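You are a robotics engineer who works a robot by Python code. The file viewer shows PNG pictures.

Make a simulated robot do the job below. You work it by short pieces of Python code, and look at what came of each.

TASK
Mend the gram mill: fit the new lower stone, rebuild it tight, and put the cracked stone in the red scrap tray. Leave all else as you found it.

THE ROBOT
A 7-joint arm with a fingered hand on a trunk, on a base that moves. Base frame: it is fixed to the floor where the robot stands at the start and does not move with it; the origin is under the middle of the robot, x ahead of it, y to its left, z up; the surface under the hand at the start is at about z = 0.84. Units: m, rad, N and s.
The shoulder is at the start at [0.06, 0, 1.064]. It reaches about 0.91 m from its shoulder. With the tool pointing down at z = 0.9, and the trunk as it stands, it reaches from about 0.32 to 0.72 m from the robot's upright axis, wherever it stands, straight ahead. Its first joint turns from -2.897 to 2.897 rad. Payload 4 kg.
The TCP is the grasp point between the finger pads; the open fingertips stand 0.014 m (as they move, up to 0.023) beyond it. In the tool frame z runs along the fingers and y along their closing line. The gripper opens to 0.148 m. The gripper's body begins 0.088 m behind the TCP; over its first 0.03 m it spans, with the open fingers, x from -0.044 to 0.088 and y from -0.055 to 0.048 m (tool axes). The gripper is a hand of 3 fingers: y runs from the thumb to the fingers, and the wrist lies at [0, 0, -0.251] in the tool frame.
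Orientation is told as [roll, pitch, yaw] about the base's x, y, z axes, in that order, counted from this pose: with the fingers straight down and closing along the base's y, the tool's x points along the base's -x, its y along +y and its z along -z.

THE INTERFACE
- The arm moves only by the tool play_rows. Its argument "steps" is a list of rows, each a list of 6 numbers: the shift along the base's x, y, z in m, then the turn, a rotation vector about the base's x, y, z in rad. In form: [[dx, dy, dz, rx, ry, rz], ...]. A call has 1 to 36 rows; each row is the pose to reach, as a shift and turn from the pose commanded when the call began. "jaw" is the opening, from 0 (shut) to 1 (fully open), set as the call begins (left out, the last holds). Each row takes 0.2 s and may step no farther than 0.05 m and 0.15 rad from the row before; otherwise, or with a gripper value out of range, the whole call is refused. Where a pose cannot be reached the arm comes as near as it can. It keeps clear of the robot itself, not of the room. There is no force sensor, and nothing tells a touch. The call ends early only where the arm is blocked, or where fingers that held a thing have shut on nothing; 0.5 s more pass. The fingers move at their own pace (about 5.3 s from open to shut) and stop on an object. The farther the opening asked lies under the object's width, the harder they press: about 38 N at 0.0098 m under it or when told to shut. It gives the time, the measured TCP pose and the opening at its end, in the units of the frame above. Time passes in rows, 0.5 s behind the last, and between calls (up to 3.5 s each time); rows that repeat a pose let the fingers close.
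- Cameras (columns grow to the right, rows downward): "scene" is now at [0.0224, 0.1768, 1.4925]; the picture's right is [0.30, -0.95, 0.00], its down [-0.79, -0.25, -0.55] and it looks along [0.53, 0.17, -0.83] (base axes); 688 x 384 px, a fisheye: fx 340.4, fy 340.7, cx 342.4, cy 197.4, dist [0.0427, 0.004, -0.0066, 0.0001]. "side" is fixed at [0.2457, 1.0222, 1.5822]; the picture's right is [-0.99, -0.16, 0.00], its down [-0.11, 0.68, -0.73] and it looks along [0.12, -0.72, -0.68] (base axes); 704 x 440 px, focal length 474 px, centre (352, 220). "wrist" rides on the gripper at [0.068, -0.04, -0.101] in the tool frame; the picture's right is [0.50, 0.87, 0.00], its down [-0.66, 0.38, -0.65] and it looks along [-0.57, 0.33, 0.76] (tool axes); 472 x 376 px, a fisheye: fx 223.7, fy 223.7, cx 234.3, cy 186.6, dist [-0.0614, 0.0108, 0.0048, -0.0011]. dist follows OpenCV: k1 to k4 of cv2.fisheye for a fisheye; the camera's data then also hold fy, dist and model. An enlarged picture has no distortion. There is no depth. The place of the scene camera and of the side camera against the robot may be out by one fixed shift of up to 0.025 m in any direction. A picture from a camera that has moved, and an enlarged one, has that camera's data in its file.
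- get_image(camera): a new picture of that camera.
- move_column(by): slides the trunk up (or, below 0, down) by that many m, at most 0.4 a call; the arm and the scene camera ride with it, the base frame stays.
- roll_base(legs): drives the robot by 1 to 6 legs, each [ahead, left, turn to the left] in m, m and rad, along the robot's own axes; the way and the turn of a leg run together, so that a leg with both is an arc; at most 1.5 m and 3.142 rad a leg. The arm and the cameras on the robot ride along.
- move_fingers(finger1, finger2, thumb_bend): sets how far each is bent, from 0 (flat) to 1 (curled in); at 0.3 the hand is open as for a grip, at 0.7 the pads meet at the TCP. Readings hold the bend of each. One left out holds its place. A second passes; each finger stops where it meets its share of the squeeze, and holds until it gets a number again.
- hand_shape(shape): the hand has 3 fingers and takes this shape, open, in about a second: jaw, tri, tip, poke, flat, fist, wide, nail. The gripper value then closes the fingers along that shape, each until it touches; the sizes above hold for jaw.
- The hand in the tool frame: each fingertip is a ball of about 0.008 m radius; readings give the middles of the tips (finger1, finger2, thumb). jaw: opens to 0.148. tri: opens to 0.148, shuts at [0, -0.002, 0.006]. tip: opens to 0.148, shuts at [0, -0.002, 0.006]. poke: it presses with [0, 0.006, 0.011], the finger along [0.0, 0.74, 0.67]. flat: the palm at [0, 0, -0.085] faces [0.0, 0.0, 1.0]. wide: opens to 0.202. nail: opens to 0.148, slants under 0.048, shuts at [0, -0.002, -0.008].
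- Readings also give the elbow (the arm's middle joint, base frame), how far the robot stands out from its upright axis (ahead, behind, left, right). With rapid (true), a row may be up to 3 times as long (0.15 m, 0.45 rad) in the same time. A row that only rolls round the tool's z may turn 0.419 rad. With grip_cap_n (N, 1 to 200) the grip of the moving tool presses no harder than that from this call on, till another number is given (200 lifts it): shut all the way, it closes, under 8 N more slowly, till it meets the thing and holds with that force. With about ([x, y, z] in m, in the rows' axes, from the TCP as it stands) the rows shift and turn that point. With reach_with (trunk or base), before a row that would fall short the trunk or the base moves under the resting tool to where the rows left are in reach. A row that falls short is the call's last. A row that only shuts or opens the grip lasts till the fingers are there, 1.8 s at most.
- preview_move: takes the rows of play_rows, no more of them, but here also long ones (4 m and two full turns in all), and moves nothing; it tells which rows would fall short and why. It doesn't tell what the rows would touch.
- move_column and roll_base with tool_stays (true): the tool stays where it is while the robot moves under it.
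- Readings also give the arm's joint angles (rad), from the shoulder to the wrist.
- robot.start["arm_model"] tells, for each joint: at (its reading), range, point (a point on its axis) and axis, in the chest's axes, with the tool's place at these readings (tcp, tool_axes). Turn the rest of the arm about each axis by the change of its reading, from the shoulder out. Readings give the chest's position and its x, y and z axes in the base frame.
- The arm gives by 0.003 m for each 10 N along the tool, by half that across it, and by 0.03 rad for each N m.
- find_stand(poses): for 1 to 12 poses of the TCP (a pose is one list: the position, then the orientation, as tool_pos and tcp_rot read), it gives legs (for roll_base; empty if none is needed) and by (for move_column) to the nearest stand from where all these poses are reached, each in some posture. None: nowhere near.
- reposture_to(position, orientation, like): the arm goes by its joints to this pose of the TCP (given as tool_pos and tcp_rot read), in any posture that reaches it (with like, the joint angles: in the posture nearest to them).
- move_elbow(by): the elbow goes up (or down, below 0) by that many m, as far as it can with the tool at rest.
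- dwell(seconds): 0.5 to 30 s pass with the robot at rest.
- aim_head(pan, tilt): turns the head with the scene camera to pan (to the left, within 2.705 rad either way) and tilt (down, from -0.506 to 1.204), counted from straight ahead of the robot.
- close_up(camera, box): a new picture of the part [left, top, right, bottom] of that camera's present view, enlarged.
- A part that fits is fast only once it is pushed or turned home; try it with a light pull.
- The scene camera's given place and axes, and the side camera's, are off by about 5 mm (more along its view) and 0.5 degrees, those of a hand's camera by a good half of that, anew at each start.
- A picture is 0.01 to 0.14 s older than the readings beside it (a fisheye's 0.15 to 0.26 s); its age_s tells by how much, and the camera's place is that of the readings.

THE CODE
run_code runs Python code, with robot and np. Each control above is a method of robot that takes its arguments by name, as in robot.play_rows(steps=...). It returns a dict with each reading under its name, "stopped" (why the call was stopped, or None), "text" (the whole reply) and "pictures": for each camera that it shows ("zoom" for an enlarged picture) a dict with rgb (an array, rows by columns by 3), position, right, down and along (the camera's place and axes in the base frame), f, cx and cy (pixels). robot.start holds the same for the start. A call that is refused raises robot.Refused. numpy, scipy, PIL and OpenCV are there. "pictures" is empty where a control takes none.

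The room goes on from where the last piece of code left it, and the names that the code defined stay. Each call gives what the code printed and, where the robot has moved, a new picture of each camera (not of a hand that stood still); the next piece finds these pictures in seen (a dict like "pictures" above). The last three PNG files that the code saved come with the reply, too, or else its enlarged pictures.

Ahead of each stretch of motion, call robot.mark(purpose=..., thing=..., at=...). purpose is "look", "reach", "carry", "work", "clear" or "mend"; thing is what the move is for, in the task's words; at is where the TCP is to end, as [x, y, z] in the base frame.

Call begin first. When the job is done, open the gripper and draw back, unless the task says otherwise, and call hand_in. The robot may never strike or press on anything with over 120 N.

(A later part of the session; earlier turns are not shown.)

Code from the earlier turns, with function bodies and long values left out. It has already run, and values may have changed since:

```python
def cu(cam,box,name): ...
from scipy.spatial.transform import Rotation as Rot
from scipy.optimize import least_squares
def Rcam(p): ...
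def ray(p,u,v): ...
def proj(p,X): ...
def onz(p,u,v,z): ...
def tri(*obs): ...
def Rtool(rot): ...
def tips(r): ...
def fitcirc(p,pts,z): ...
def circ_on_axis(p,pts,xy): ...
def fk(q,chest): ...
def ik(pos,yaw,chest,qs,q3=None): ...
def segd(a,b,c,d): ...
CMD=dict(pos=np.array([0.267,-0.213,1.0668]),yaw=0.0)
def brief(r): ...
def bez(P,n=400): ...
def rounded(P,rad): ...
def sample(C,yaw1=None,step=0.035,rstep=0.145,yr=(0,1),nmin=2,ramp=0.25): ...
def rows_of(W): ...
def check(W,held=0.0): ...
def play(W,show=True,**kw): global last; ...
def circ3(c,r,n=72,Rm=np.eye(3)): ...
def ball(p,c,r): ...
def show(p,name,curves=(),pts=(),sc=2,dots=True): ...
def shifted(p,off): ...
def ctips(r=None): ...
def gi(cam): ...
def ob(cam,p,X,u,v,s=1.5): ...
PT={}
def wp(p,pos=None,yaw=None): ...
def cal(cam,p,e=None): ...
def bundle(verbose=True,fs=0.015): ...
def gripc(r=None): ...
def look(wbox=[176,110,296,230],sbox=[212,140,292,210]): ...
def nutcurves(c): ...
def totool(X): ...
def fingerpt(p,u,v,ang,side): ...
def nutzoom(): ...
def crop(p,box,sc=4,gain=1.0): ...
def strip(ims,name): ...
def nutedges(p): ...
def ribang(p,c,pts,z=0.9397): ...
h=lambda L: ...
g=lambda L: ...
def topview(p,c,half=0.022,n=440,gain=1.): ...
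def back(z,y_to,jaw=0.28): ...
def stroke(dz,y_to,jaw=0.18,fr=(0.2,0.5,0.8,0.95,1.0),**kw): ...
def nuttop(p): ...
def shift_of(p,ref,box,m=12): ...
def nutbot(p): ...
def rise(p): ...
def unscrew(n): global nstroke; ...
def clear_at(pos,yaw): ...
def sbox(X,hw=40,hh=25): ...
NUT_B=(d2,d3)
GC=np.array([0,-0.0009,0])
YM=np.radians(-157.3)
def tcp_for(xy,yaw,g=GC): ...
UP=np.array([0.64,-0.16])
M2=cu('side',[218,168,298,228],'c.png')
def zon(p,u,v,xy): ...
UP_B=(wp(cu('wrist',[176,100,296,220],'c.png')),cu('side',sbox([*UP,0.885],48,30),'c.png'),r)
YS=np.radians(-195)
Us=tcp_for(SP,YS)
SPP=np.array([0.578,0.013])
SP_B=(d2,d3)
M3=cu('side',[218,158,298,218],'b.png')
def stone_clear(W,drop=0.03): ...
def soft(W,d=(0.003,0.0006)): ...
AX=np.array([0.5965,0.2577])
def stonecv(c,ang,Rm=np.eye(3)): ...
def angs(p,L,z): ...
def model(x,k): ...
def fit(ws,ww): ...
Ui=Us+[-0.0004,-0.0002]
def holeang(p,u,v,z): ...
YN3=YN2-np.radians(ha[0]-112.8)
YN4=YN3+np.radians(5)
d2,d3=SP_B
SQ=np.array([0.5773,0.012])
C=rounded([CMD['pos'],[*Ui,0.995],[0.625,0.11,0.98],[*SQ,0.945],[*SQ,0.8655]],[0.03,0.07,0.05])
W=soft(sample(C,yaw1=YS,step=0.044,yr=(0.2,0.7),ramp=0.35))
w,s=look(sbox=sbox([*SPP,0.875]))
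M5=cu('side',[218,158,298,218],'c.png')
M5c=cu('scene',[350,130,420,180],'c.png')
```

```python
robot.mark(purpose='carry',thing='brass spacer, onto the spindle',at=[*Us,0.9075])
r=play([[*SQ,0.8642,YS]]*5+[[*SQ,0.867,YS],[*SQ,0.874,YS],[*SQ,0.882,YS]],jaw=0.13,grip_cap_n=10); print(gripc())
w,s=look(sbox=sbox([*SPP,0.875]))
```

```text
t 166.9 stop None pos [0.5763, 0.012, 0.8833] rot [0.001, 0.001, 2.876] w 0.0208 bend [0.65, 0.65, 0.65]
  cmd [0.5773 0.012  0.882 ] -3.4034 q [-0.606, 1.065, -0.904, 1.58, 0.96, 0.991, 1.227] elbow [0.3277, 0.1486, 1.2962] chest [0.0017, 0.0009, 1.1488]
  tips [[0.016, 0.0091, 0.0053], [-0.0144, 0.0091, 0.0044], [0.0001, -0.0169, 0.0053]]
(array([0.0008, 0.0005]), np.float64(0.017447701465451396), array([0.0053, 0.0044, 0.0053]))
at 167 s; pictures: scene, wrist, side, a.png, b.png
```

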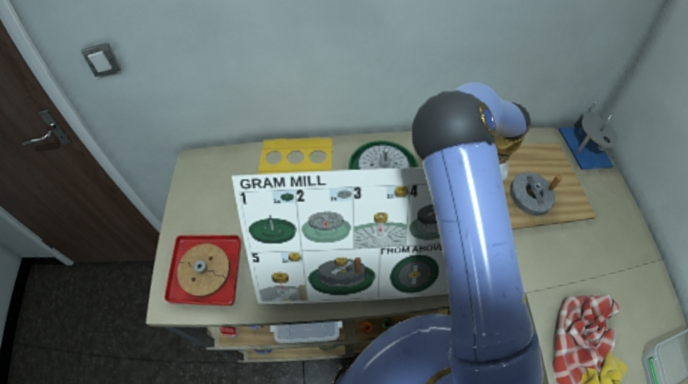

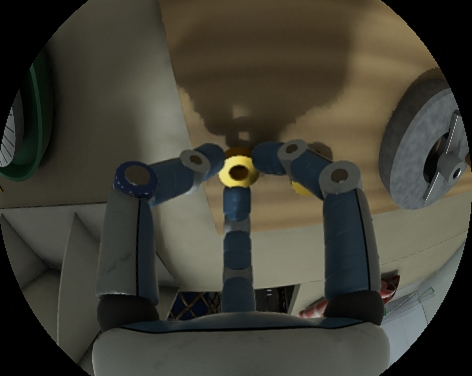

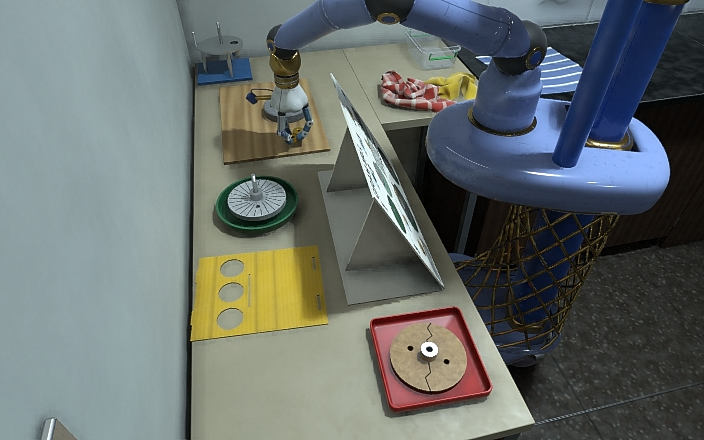

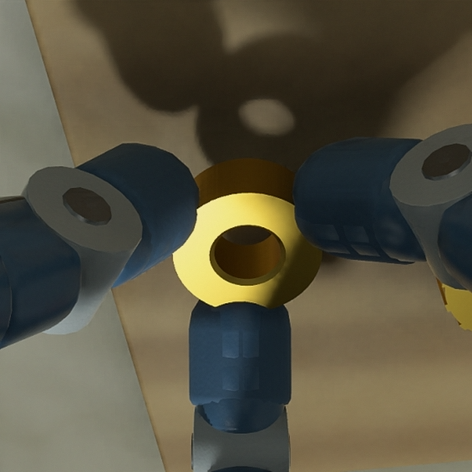

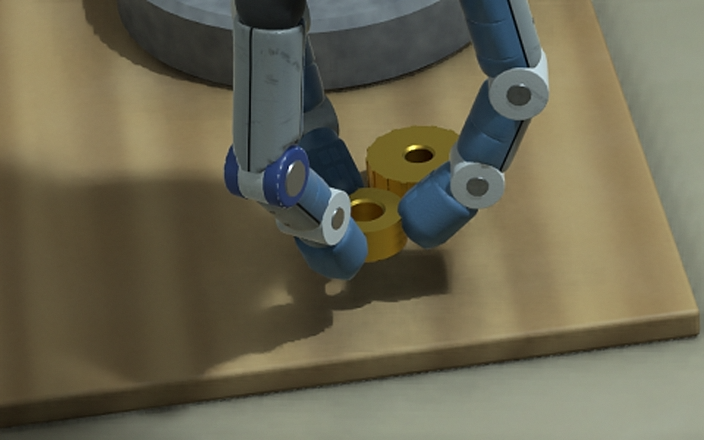

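```python
Uq=np.array([0.5960,0.2579])
C=rounded([CMD['pos'],[*SQ,0.945],[0.625,0.11,0.985],[*Uq,0.99],[*Uq,0.960]],[0.05,0.07,0.025])
W=soft(sample(C,step=0.04,ramp=0.35)); check(W)
r=play(W); print(gripc())
w,s=look(sbox=[215,150,295,200])
cv=[circ3([*AX,0.958],0.012),circ3([*AX,0.948],0.012),circ3([*AX,0.958],0.0062),circ3([*AX,0.877],0.065,200),circ3([*AX,0.877],0.014),circ3([*AX,0.895],0.014)]
show(cal('wrist',w),'a.png',cv,[[*AX,0.9418]]); show(cal('side',s),'b.png',cv,[[*AX,0.9418]])
```

```text
rows 14 forearm axis to card 0.1 tool axis to card 0.145 ik err 0.0 q end [-0.9   1.12 -0.97  1.13  0.88  1.29  1.84]
t 170.2 stop None pos [0.5955, 0.2581, 0.9594] rot [0.001, 0.001, 2.876] w 0.0216 bend [0.65, 0.66, 0.64]
  cmd [0.596  0.2579 0.96  ] -3.4034 q [-0.897, 1.122, -0.965, 1.122, 0.878, 1.293, 1.854] elbow [0.2784, 0.2261, 1.2753] chest [0.0017, 0.001, 1.149]
  tips [[0.016, 0.0091, 0.0053], [-0.0153, 0.0081, 0.0048], [0.0001, -0.0169, 0.0053]]
(array([0.0006, 0.0007]), np.float64(0.017560819900638323), array([0.0053, 0.0048, 0.0053]))
at 170 s; pictures: scene, wrist, side, a.png, b.png
```

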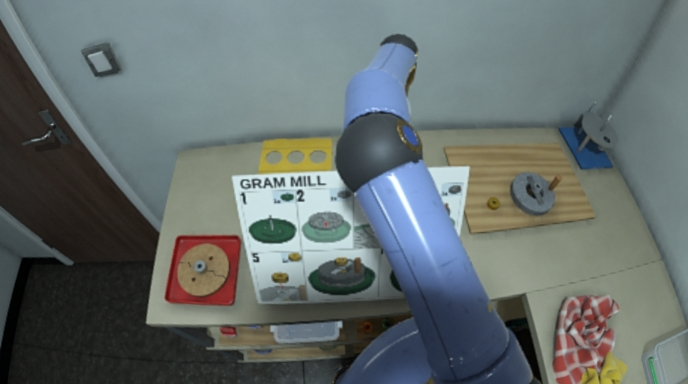

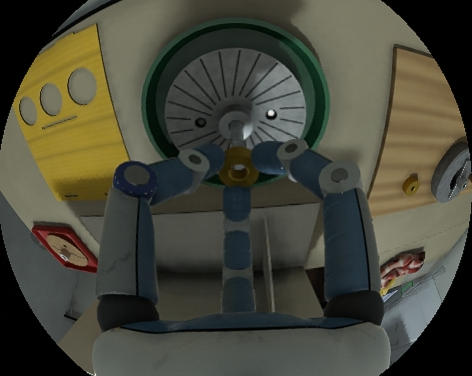

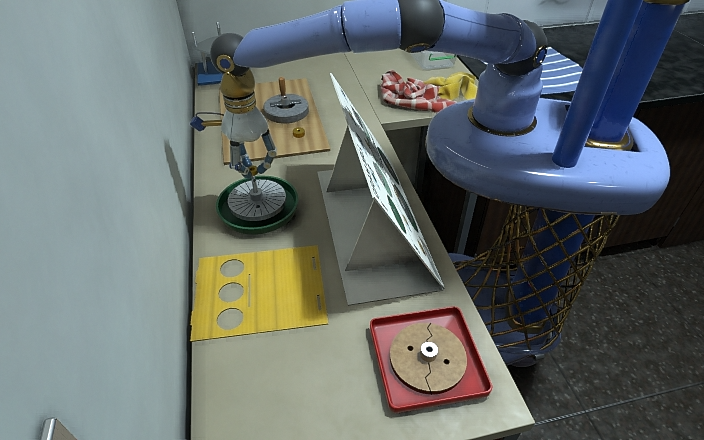

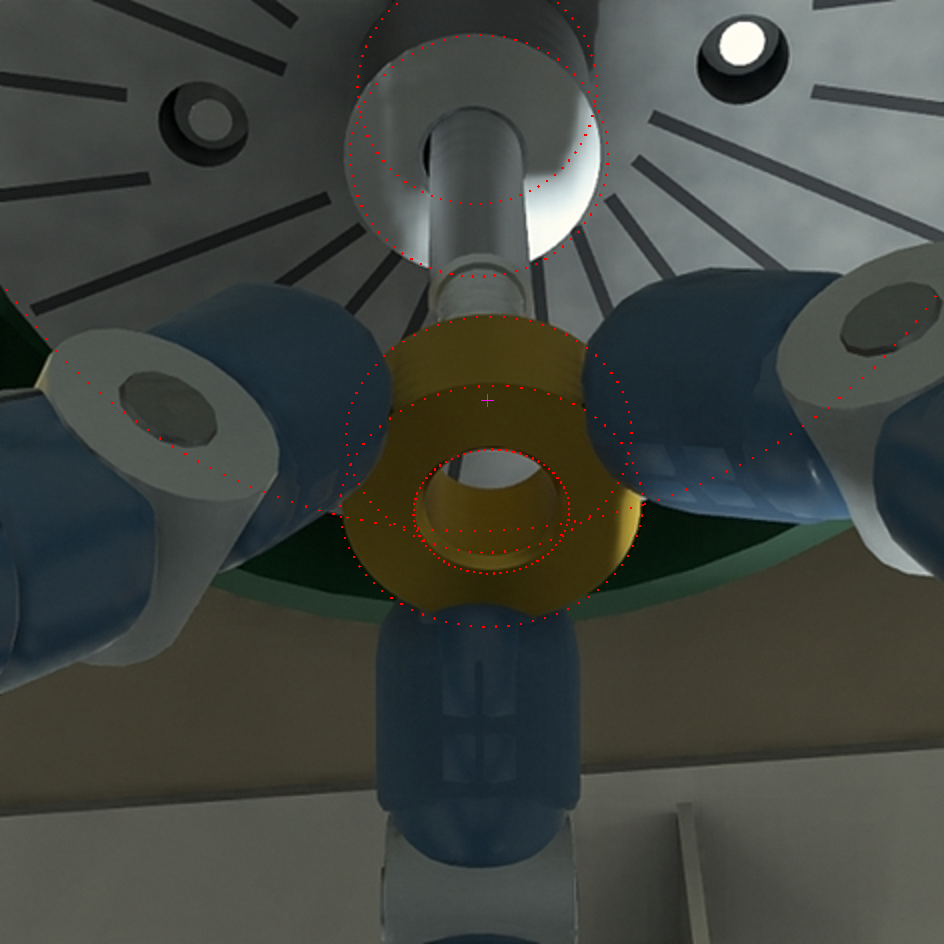

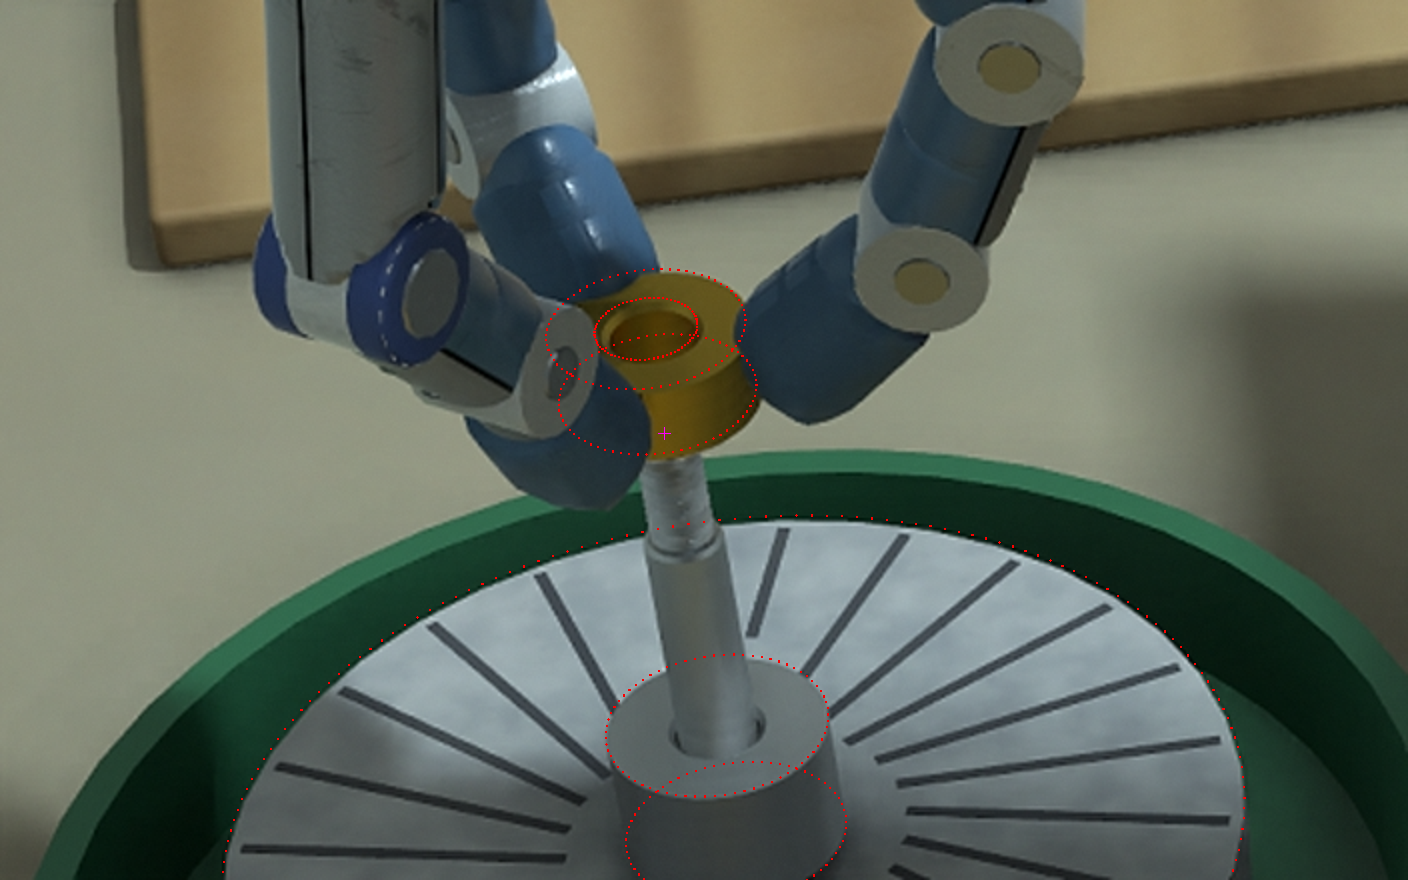

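```python
Uq=Uq+[0.0003,0.0003]
r=play([[*Uq,z,YS] for z in (0.956,0.950,0.943,0.937,0.931,0.923,0.915,0.910,0.9075,0.9068)]); print(gripc())
w,s=look(sbox=[218,158,298,218])
show(cal('side',s),'b.png',[circ3([*AX,0.905],0.012),circ3([*AX,0.895],0.012)],[[*AX,0.9418]])
uw,us_,ur=UP_B
show(uw,'c.png')
```

```text
t 172.3 stop None pos [0.5963, 0.2576, 0.9089] rot [0.001, 0.0, 2.876] w 0.0216 bend [0.65, 0.66, 0.64]
  cmd [0.5963 0.2582 0.9068] -3.4034 q [-0.881, 1.19, -0.915, 1.138, 0.906, 1.204, 1.838] elbow [0.2864, 0.2305, 1.2543] chest [0.0014, 0.001, 1.1491]
  tips [[0.0164, 0.0083, 0.0056], [-0.0153, 0.0081, 0.0048], [0.0001, -0.0169, 0.0053]]
(array([0.0006, 0.0006]), np.float64(0.017556797575772363), array([0.0056, 0.0048, 0.0053]))
at 172 s; pictures: scene, wrist, side, a.png, b.png, c.png
```

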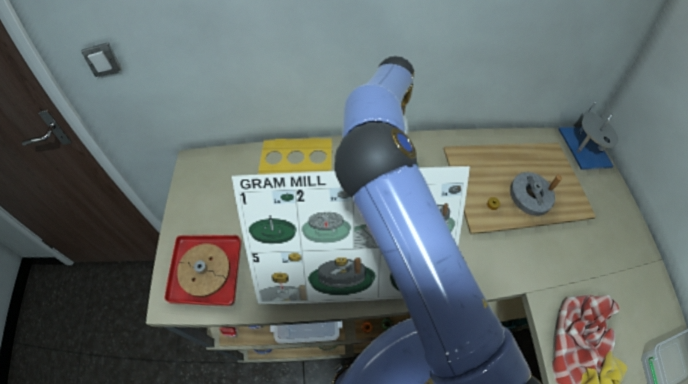

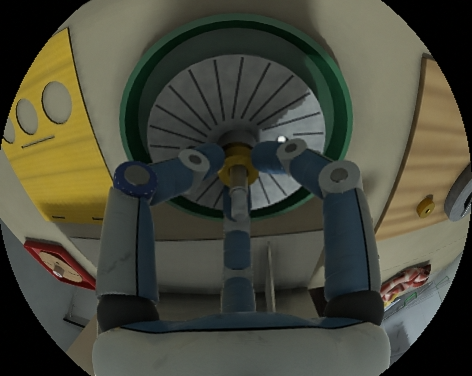

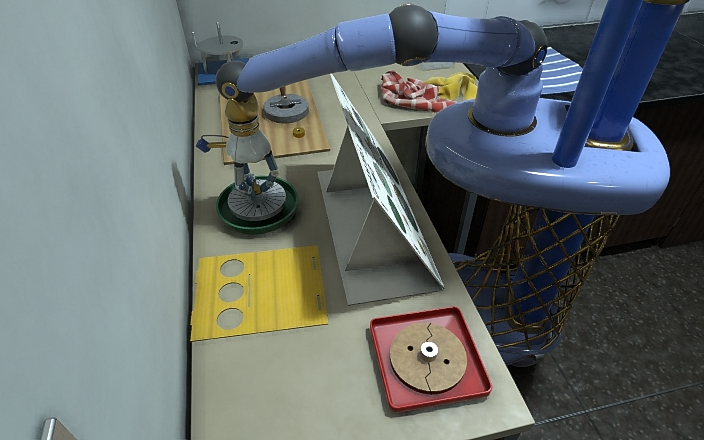

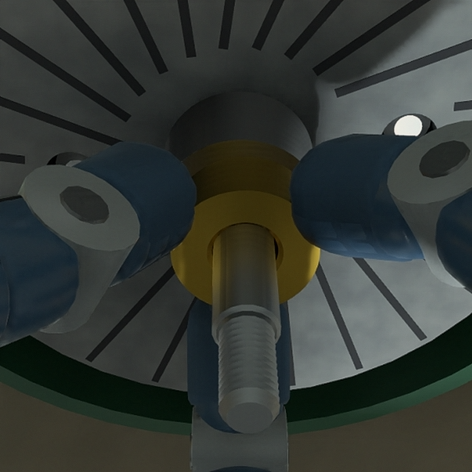

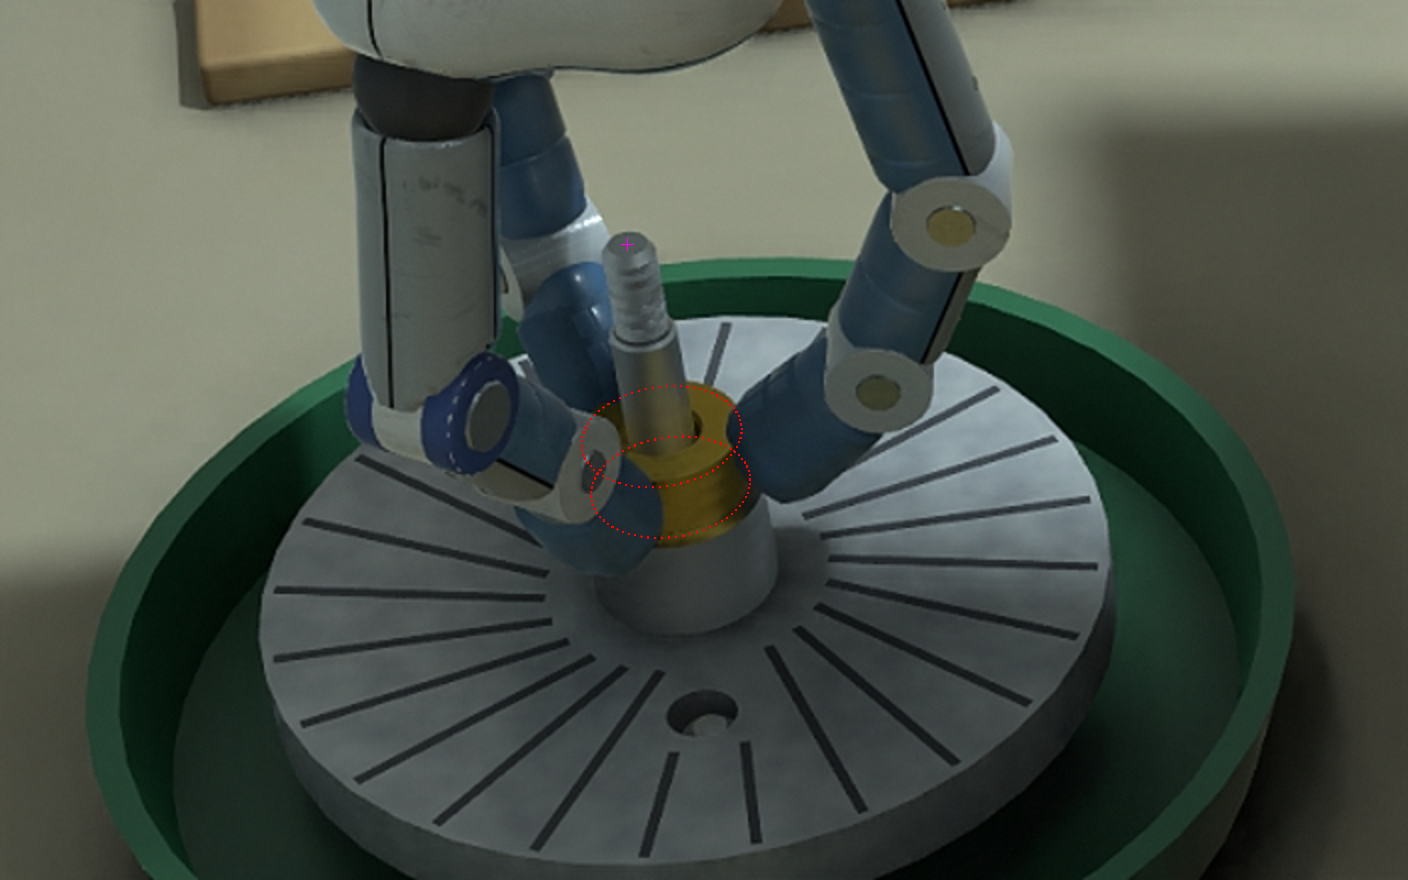

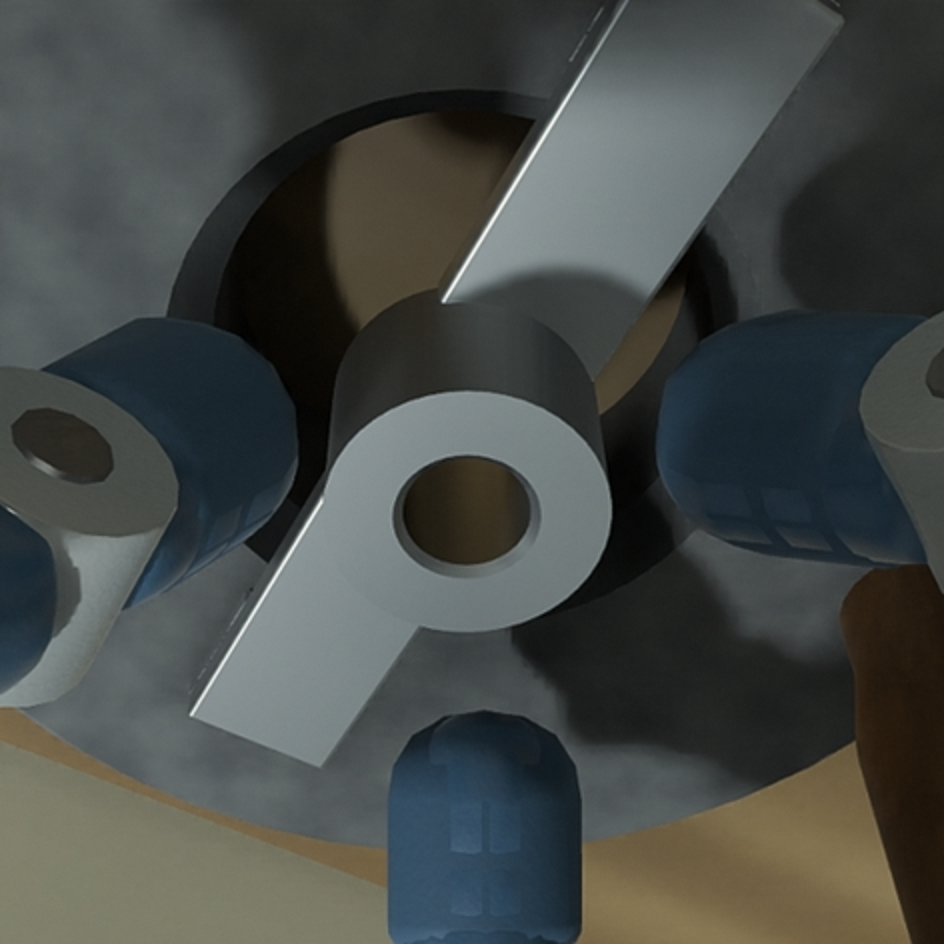

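```python
robot.mark(purpose='clear',thing='brass spacer',at=[*Uq,0.92])
r=play([[*Uq,0.9068,YS],[*Uq,0.911,YS],[*Uq,0.922,YS]],jaw=0.245,show=False)
UQ=np.array([0.6394,-0.1595])
robot.mark(purpose='reach',thing='upper stone, by its hub',at=[*UQ,0.8945])
C=rounded([CMD['pos'],[*Uq,0.995],[0.645,0.07,1.0],[*UQ,1.0],[*UQ,0.8945]],[0.03,0.09,0.05])
W=soft(sample(C,yaw1=YM,step=0.046,yr=(0.2,0.65),ramp=0.33)); check(W)
r=play(W)
w,s=look(sbox=sbox([*UP,0.885],48,30)); T=ctips()
M6=cu('side',[218,168,298,228],'c.png')
strip([crop(M2,(250,30,420,260),3),crop(M6,(250,30,420,260),3)],'c.png')
show(cal('wrist',w),'a.png',[circ3([*(UQ+(Rtool([0,0,YM])@GC)[:2]),0.896],0.012)]+[ball(w,t,0.008) for t in T])
```

```text
rows 19 forearm axis to card 0.124 tool axis to card 0.182 ik err 0.0 q end [-0.1   1.18 -0.79  1.11  0.8   1.15  0.51]
t 178.3 stop None pos [0.639, -0.1592, 0.8957] rot [-0.003, -0.002, -2.743] w 0.037 bend [0.61, 0.61, 0.6]
  cmd [ 0.6394 -0.1595  0.8945] -2.7454 q [-0.108, 1.182, -0.799, 1.1, 0.81, 1.159, 0.51] elbow [0.383, 0.0059, 1.2529] chest [0.0018, 0.0008, 1.1487]
  tips [[0.0224, 0.0128, 0.0048], [-0.0227, 0.0127, 0.0063], [0.0, -0.0258, 0.0067]]
at 178 s; pictures: scene, wrist, side, b.png, c.png, a.png
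```

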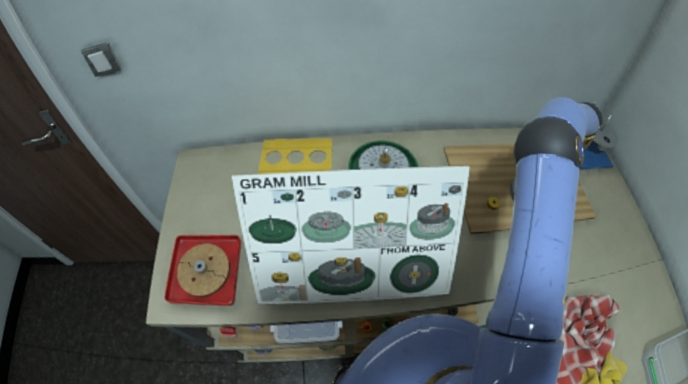

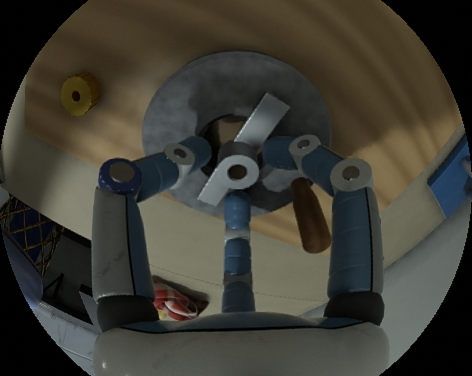

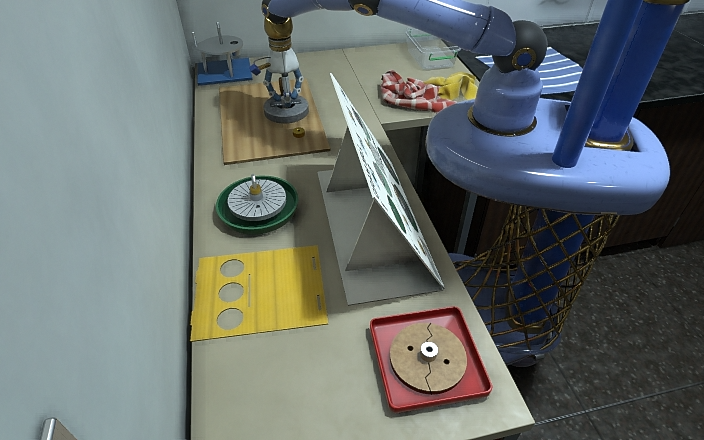

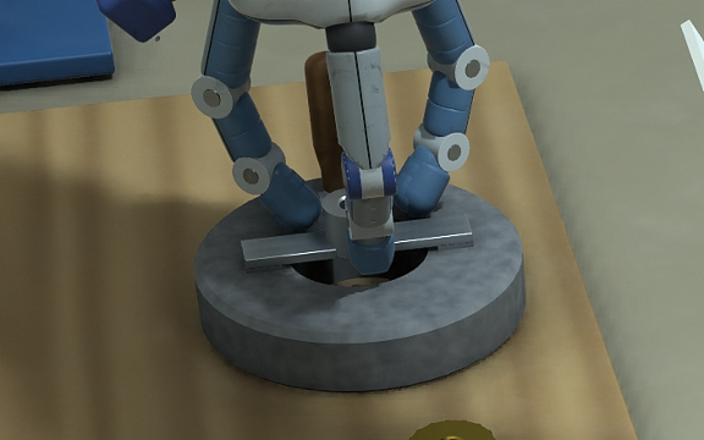

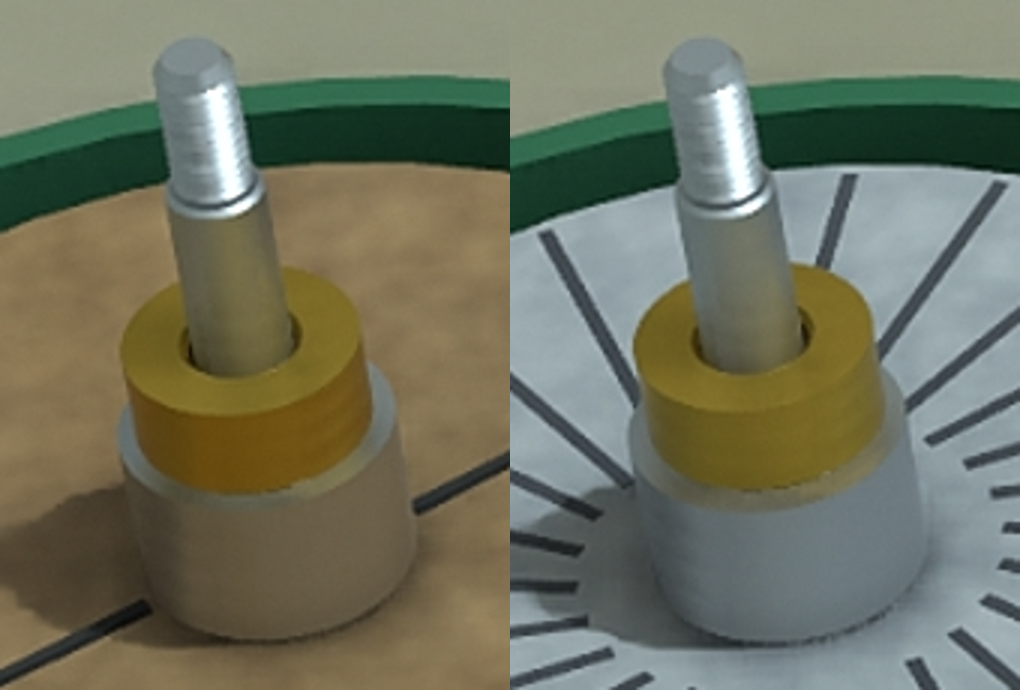

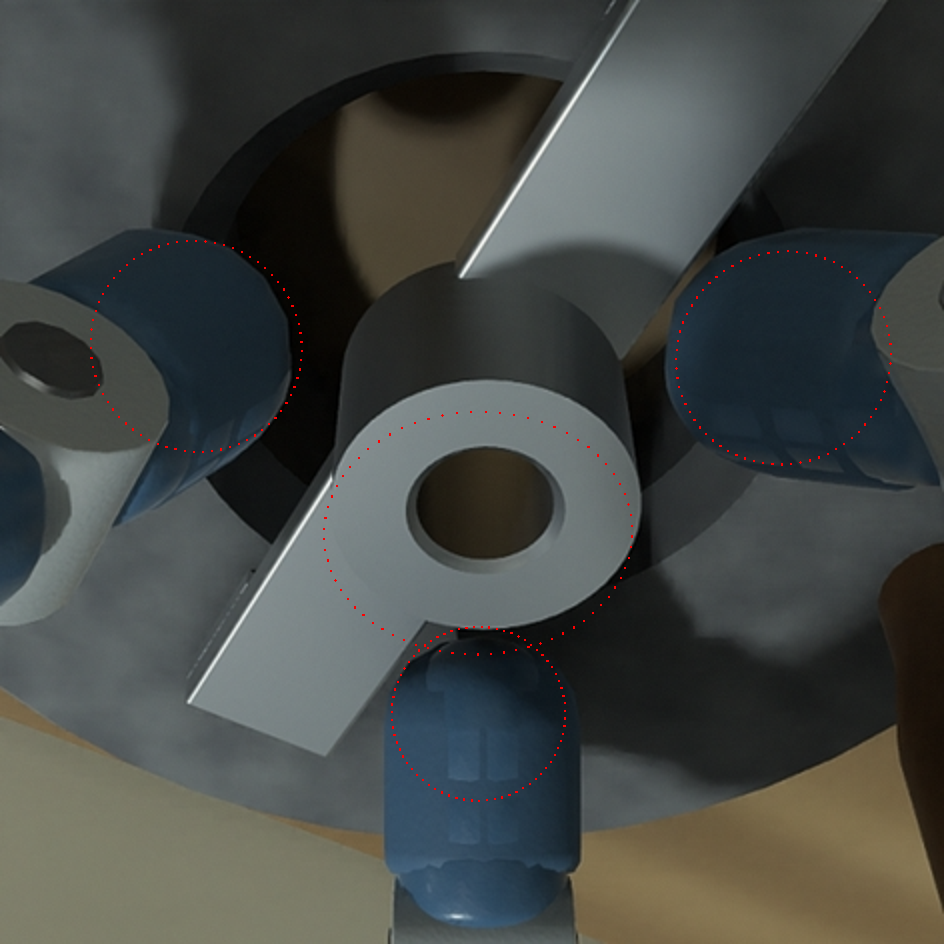

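```python
UQ=np.array([0.6408,-0.1585]); Uu=np.array([0.5966,0.2566])
robot.mark(purpose='carry',thing='upper stone, onto the spindle',at=[*Uu,0.922])
r=play([[*UQ,0.894,YM]]*5+[[*UQ,0.897,YM],[*UQ,0.904,YM]],jaw=0.105,grip_cap_n=36); print(gripc())
w,s=look(sbox=sbox([*UP,0.885],48,30))
```

```text
t 180.3 stop None pos [0.6407, -0.1588, 0.9047] rot [-0.003, -0.003, -2.743] w 0.024 bend [0.67, 0.69, 0.63]
  cmd [ 0.6408 -0.1585  0.904 ] -2.7454 q [-0.108, 1.169, -0.803, 1.091, 0.799, 1.176, 0.518] elbow [0.3799, 0.0097, 1.2587] chest [0.0024, 0.0007, 1.1487]
  tips [[0.0112, 0.0112, 0.0033], [-0.0102, 0.0089, 0.003], [-0.0009, -0.019, 0.0042]]
(array([ 0.0019, -0.0026]), np.float64(0.016649118586206064), array([0.0033, 0.003 , 0.0042]))
at 180 s; pictures: scene, wrist, side, a.png, b.png
```

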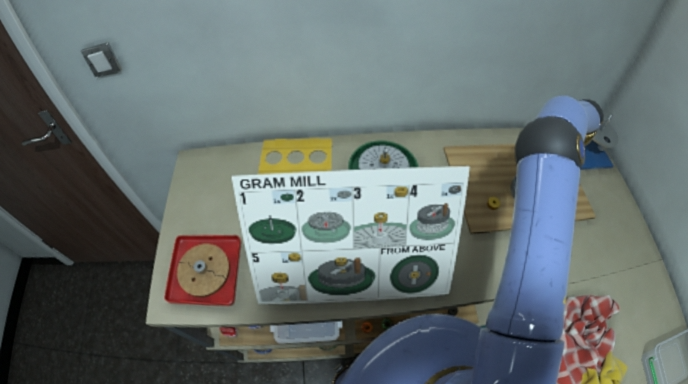

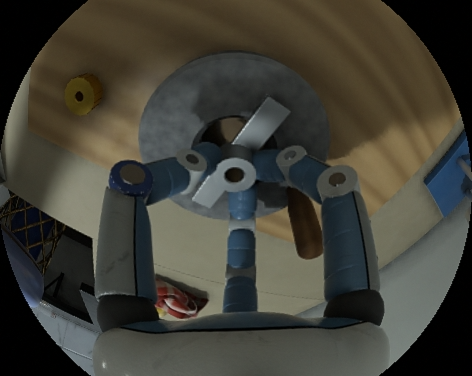

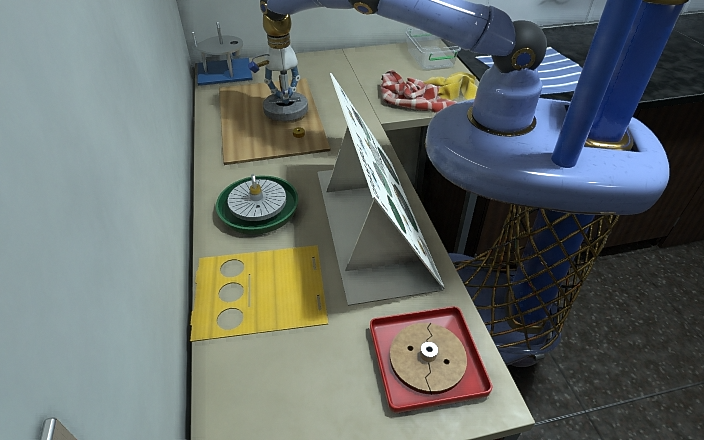

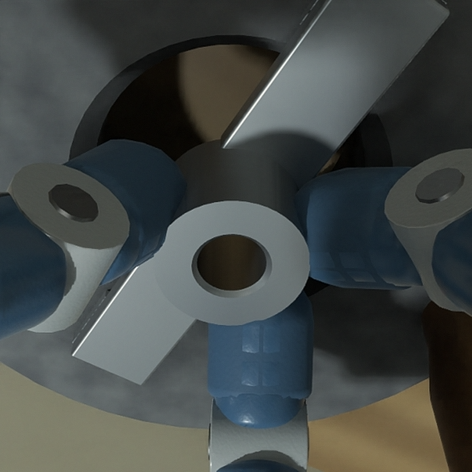

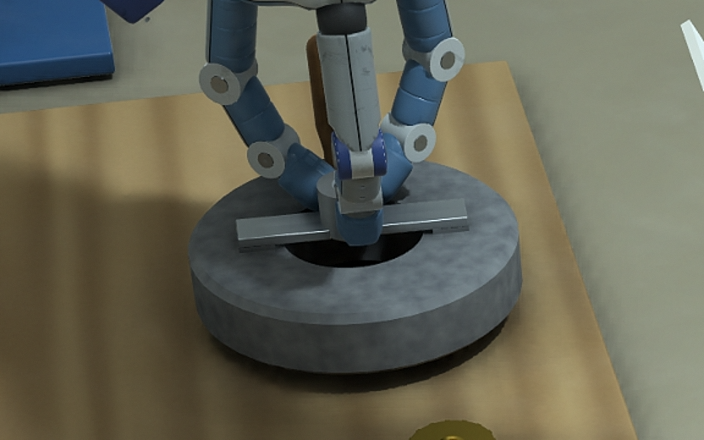

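```python
C=rounded([CMD['pos'],[*UQ,0.98],[0.645,0.07,1.02],[*Uu,1.02],[*Uu,0.967]],[0.06,0.09,0.028])
W=soft(sample(C,step=0.034,ramp=0.4)); check(W)
r=play(W); print(gripc())
Vh=wp(cu('wrist',[176,110,296,230],'c.png')); Vs=cu('side',[211,145,291,195],'b.png'); Vw=wp(cu('wrist',[140,40,332,232],'a.png'))
dz=CMD['pos'][2]-0.922
cv=[circ3([*AX,0.9248+dz],0.012),circ3([*AX,0.9248+dz],0.0062),circ3([*AX,0.903+dz],0.062,200),circ3([*AX,0.903+dz],0.025,100),circ3([*AX,0.879+dz],0.065,200)]
bp=[PT[n]+[0,0,dz] for n in ('b1','b2','b3','b4')]
show(cal('wrist',Vw),'a.png',cv,bp); show(cal('side',Vs),'b.png',cv,bp); show(cal('wrist',Vh),'c.png',cv[:2]+[circ3([*AX,0.905],0.012),circ3([*AX,0.9246],0.005)],[[*AX,0.9418]])
```

```text
rows 24 forearm axis to card 0.153 tool axis to card 0.182 ik err 0.0 q end [-0.86  1.06 -0.85  1.13  0.76  1.25  1.23]
t 186.0 stop None pos [0.597, 0.2568, 0.9676] rot [-0.001, -0.003, -2.745] w 0.0239 bend [0.67, 0.69, 0.63]
  cmd [0.5966 0.2566 0.967 ] -2.7454 q [-0.846, 1.065, -0.848, 1.114, 0.759, 1.265, 1.236] elbow [0.2843, 0.2106, 1.2938] chest [-0.0001, 0.0011, 1.1503]
  tips [[0.0117, 0.0089, 0.004], [-0.01, 0.007, 0.0033], [0.0, -0.0202, 0.0045]]
(array([ 0.0019, -0.0041]), np.float64(0.016249100196654997), array([0.004 , 0.0033, 0.0045]))
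at 186 s; pictures: scene, wrist, side, a.png, b.png, c.png
```

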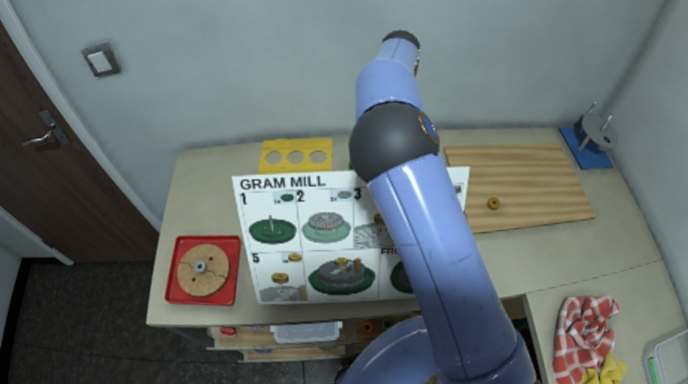

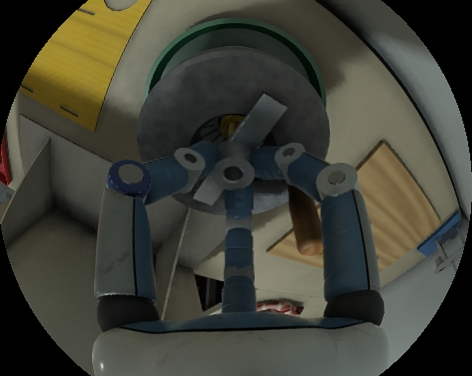

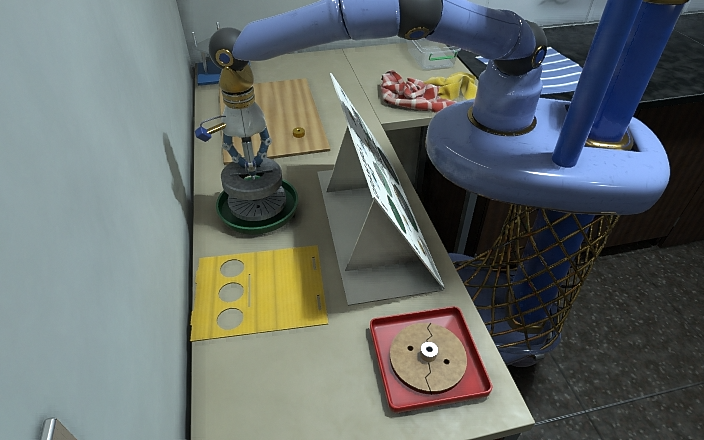

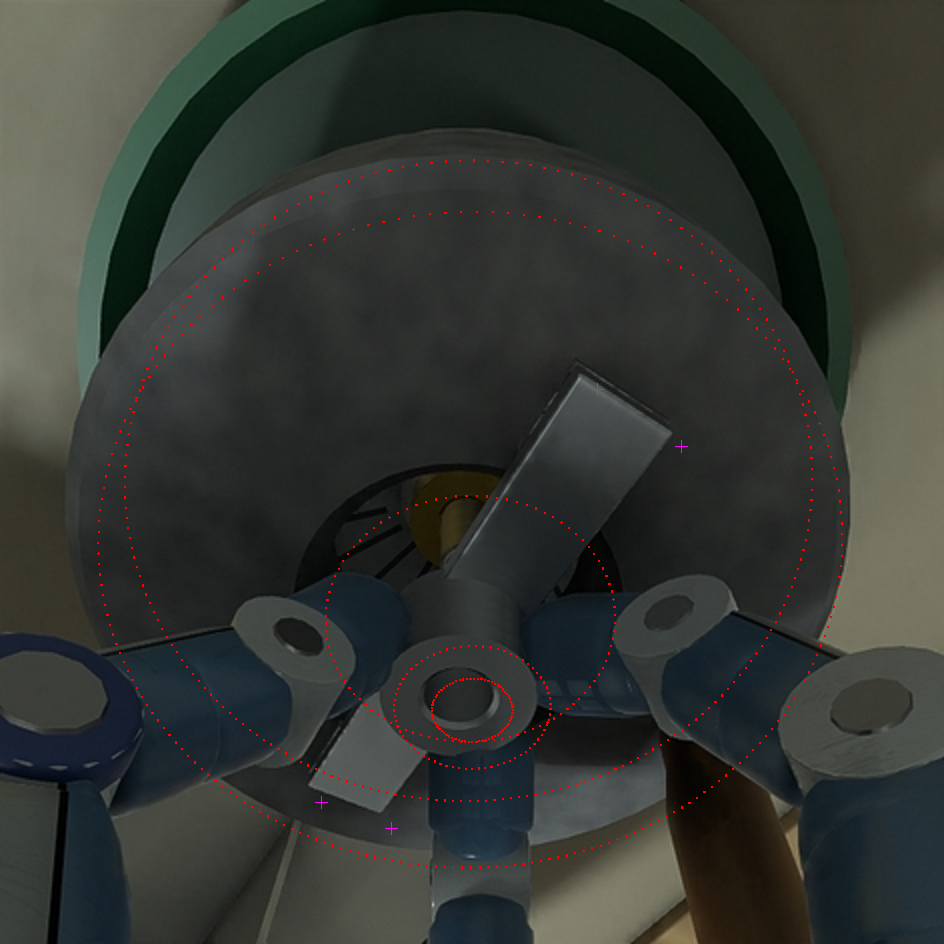

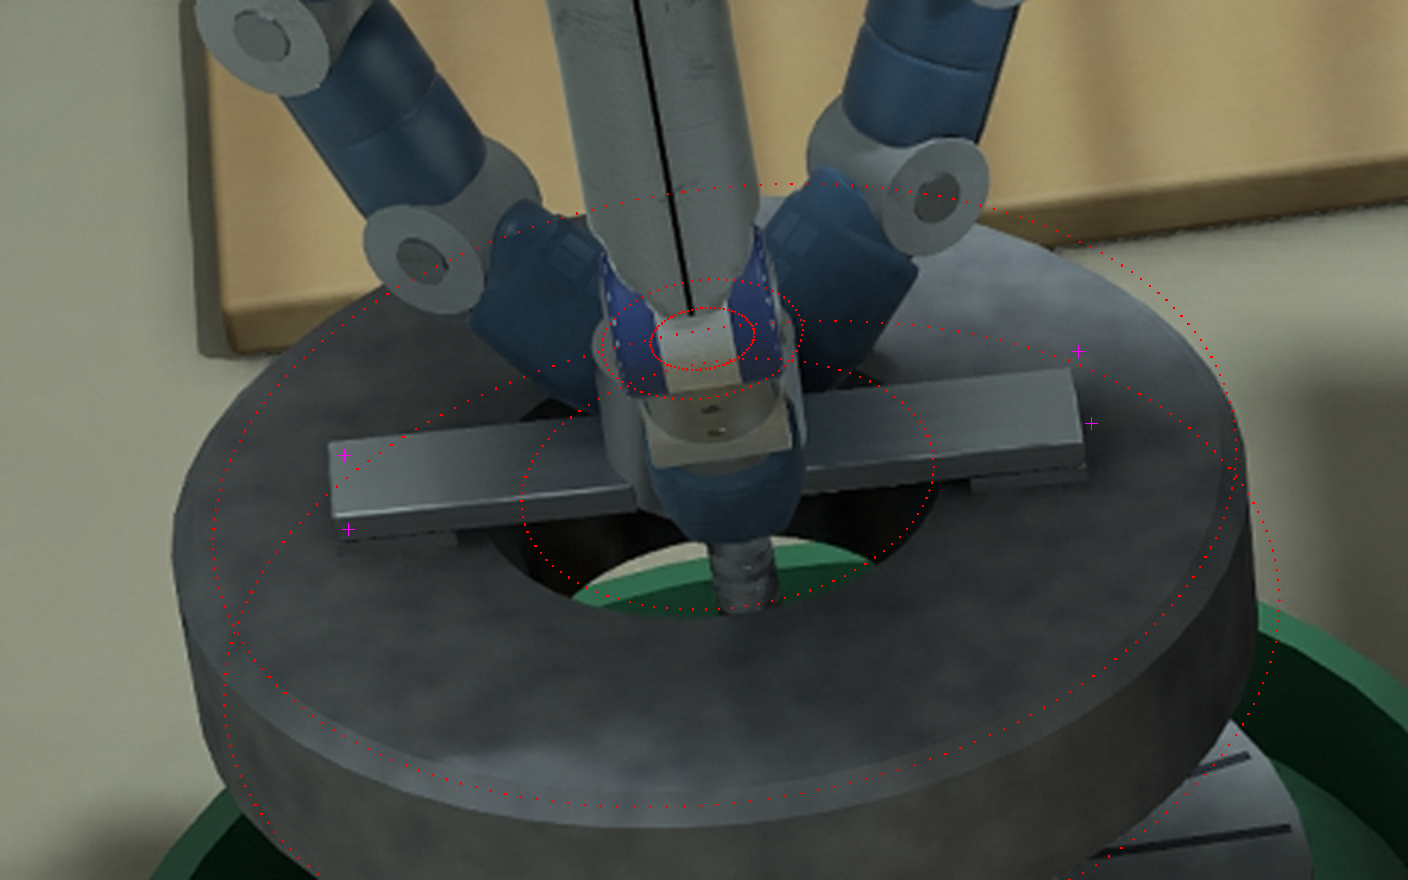

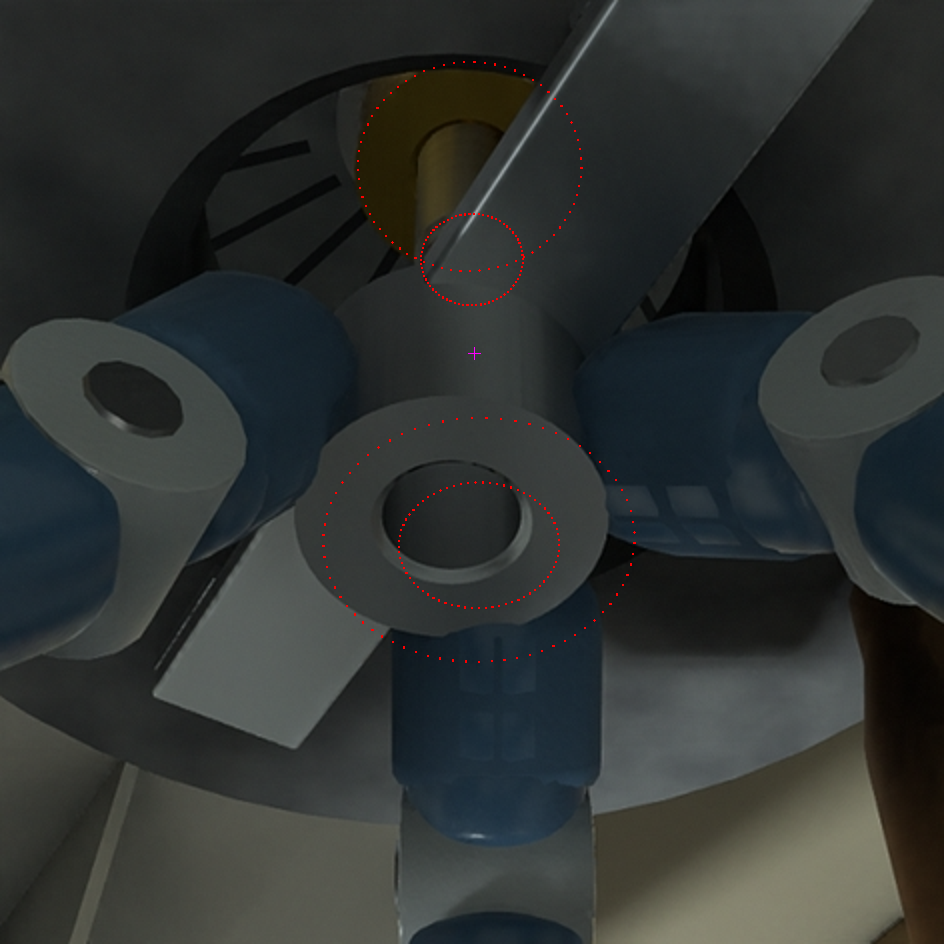

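```python
Bm={n:PT[n]-[*AX,0.909] for n in ('b1','b2','b3','b4')}; cen=np.mean(list(Bm.values()),0); print(Bm,cen)
Bm={n:np.r_[(v-cen)[:2],0] for n,v in Bm.items()}; Bm['hub']=np.array([0,0,0.0158])
def fit_upper(O,z0):
    def f(x):
        Rm=Rot.from_rotvec(x[3:]).as_matrix()
        return np.concatenate([(proj(p,x[:3]+Rm@Bm[n])[0]-[u/2,v/2])*wt for p,n,u,v,wt in O])
    s=least_squares(f,[*AX,z0,0,0,0],x_scale=[1e-3]*3+[.01]*3); x=s.x; Rm=Rot.from_rotvec(x[3:]).as_matrix()
    print('pos',x[:3],'rot deg',np.degrees(x[3:]).round(2),'rms',np.sqrt(np.mean(s.fun**2)).round(2),'bore bottom mm',((x[:3]-0.004*Rm[:,2])[:2]-AX)*1000,'top',((x[:3]+0.0158*Rm[:,2])[:2]-AX)*1000)
    return x,Rm
ps=cal('side',Vs); sh=0.0004*np.array(Vh['right']); pw=shifted(cal('wrist',Vw),sh); ph=shifted(cal('wrist',Vh),sh)
O=[(ps,'b1',329,443,1),(ps,'b2',333,516,1),(ps,'b3',1070,368,1),(ps,'b4',1082,441,1),(pw,'b2',582,375,1),(pw,'b1',671,431,1),(pw,'b4',309,786,1),(pw,'b3',381,812,1),(ph,'hub',451.5,521,1.5),(ph,'b4',154,694,.5),(ph,'b3',295,748,.5)]
x,Rm=fit_upper(O,0.954)
n=Rm[:,2]; c=x[:3]
cv=[circ3(c+0.0158*n,0.012,Rm=Rm),circ3(c-0.006*n,0.0625,200,Rm),circ3(c-0.006*n,0.027,100,Rm),circ3(c-0.009*n,0.065,200,Rm),circ3(c-0.030*n,0.065,200,Rm)]
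show(pw,'a.png',cv); show(ps,'b.png',cv)
```

```text
{'b1': array([0.0444, 0.01  , 0.0001]), 'b2': array([0.039 , 0.0238, 0.    ]), 'b3': array([-0.0381, -0.0243,  0.0005]), 'b4': array([-0.044 , -0.0102,  0.0007])} [ 0.0003 -0.0002  0.0003]
pos [0.5975 0.2609 0.9554] rot deg [-0.74 -2.68 -0.14] rms 2.53 bore bottom mm [1.1909 3.1856] top [0.2652 3.4414]
at 186 s; pictures: a.png, b.png
```

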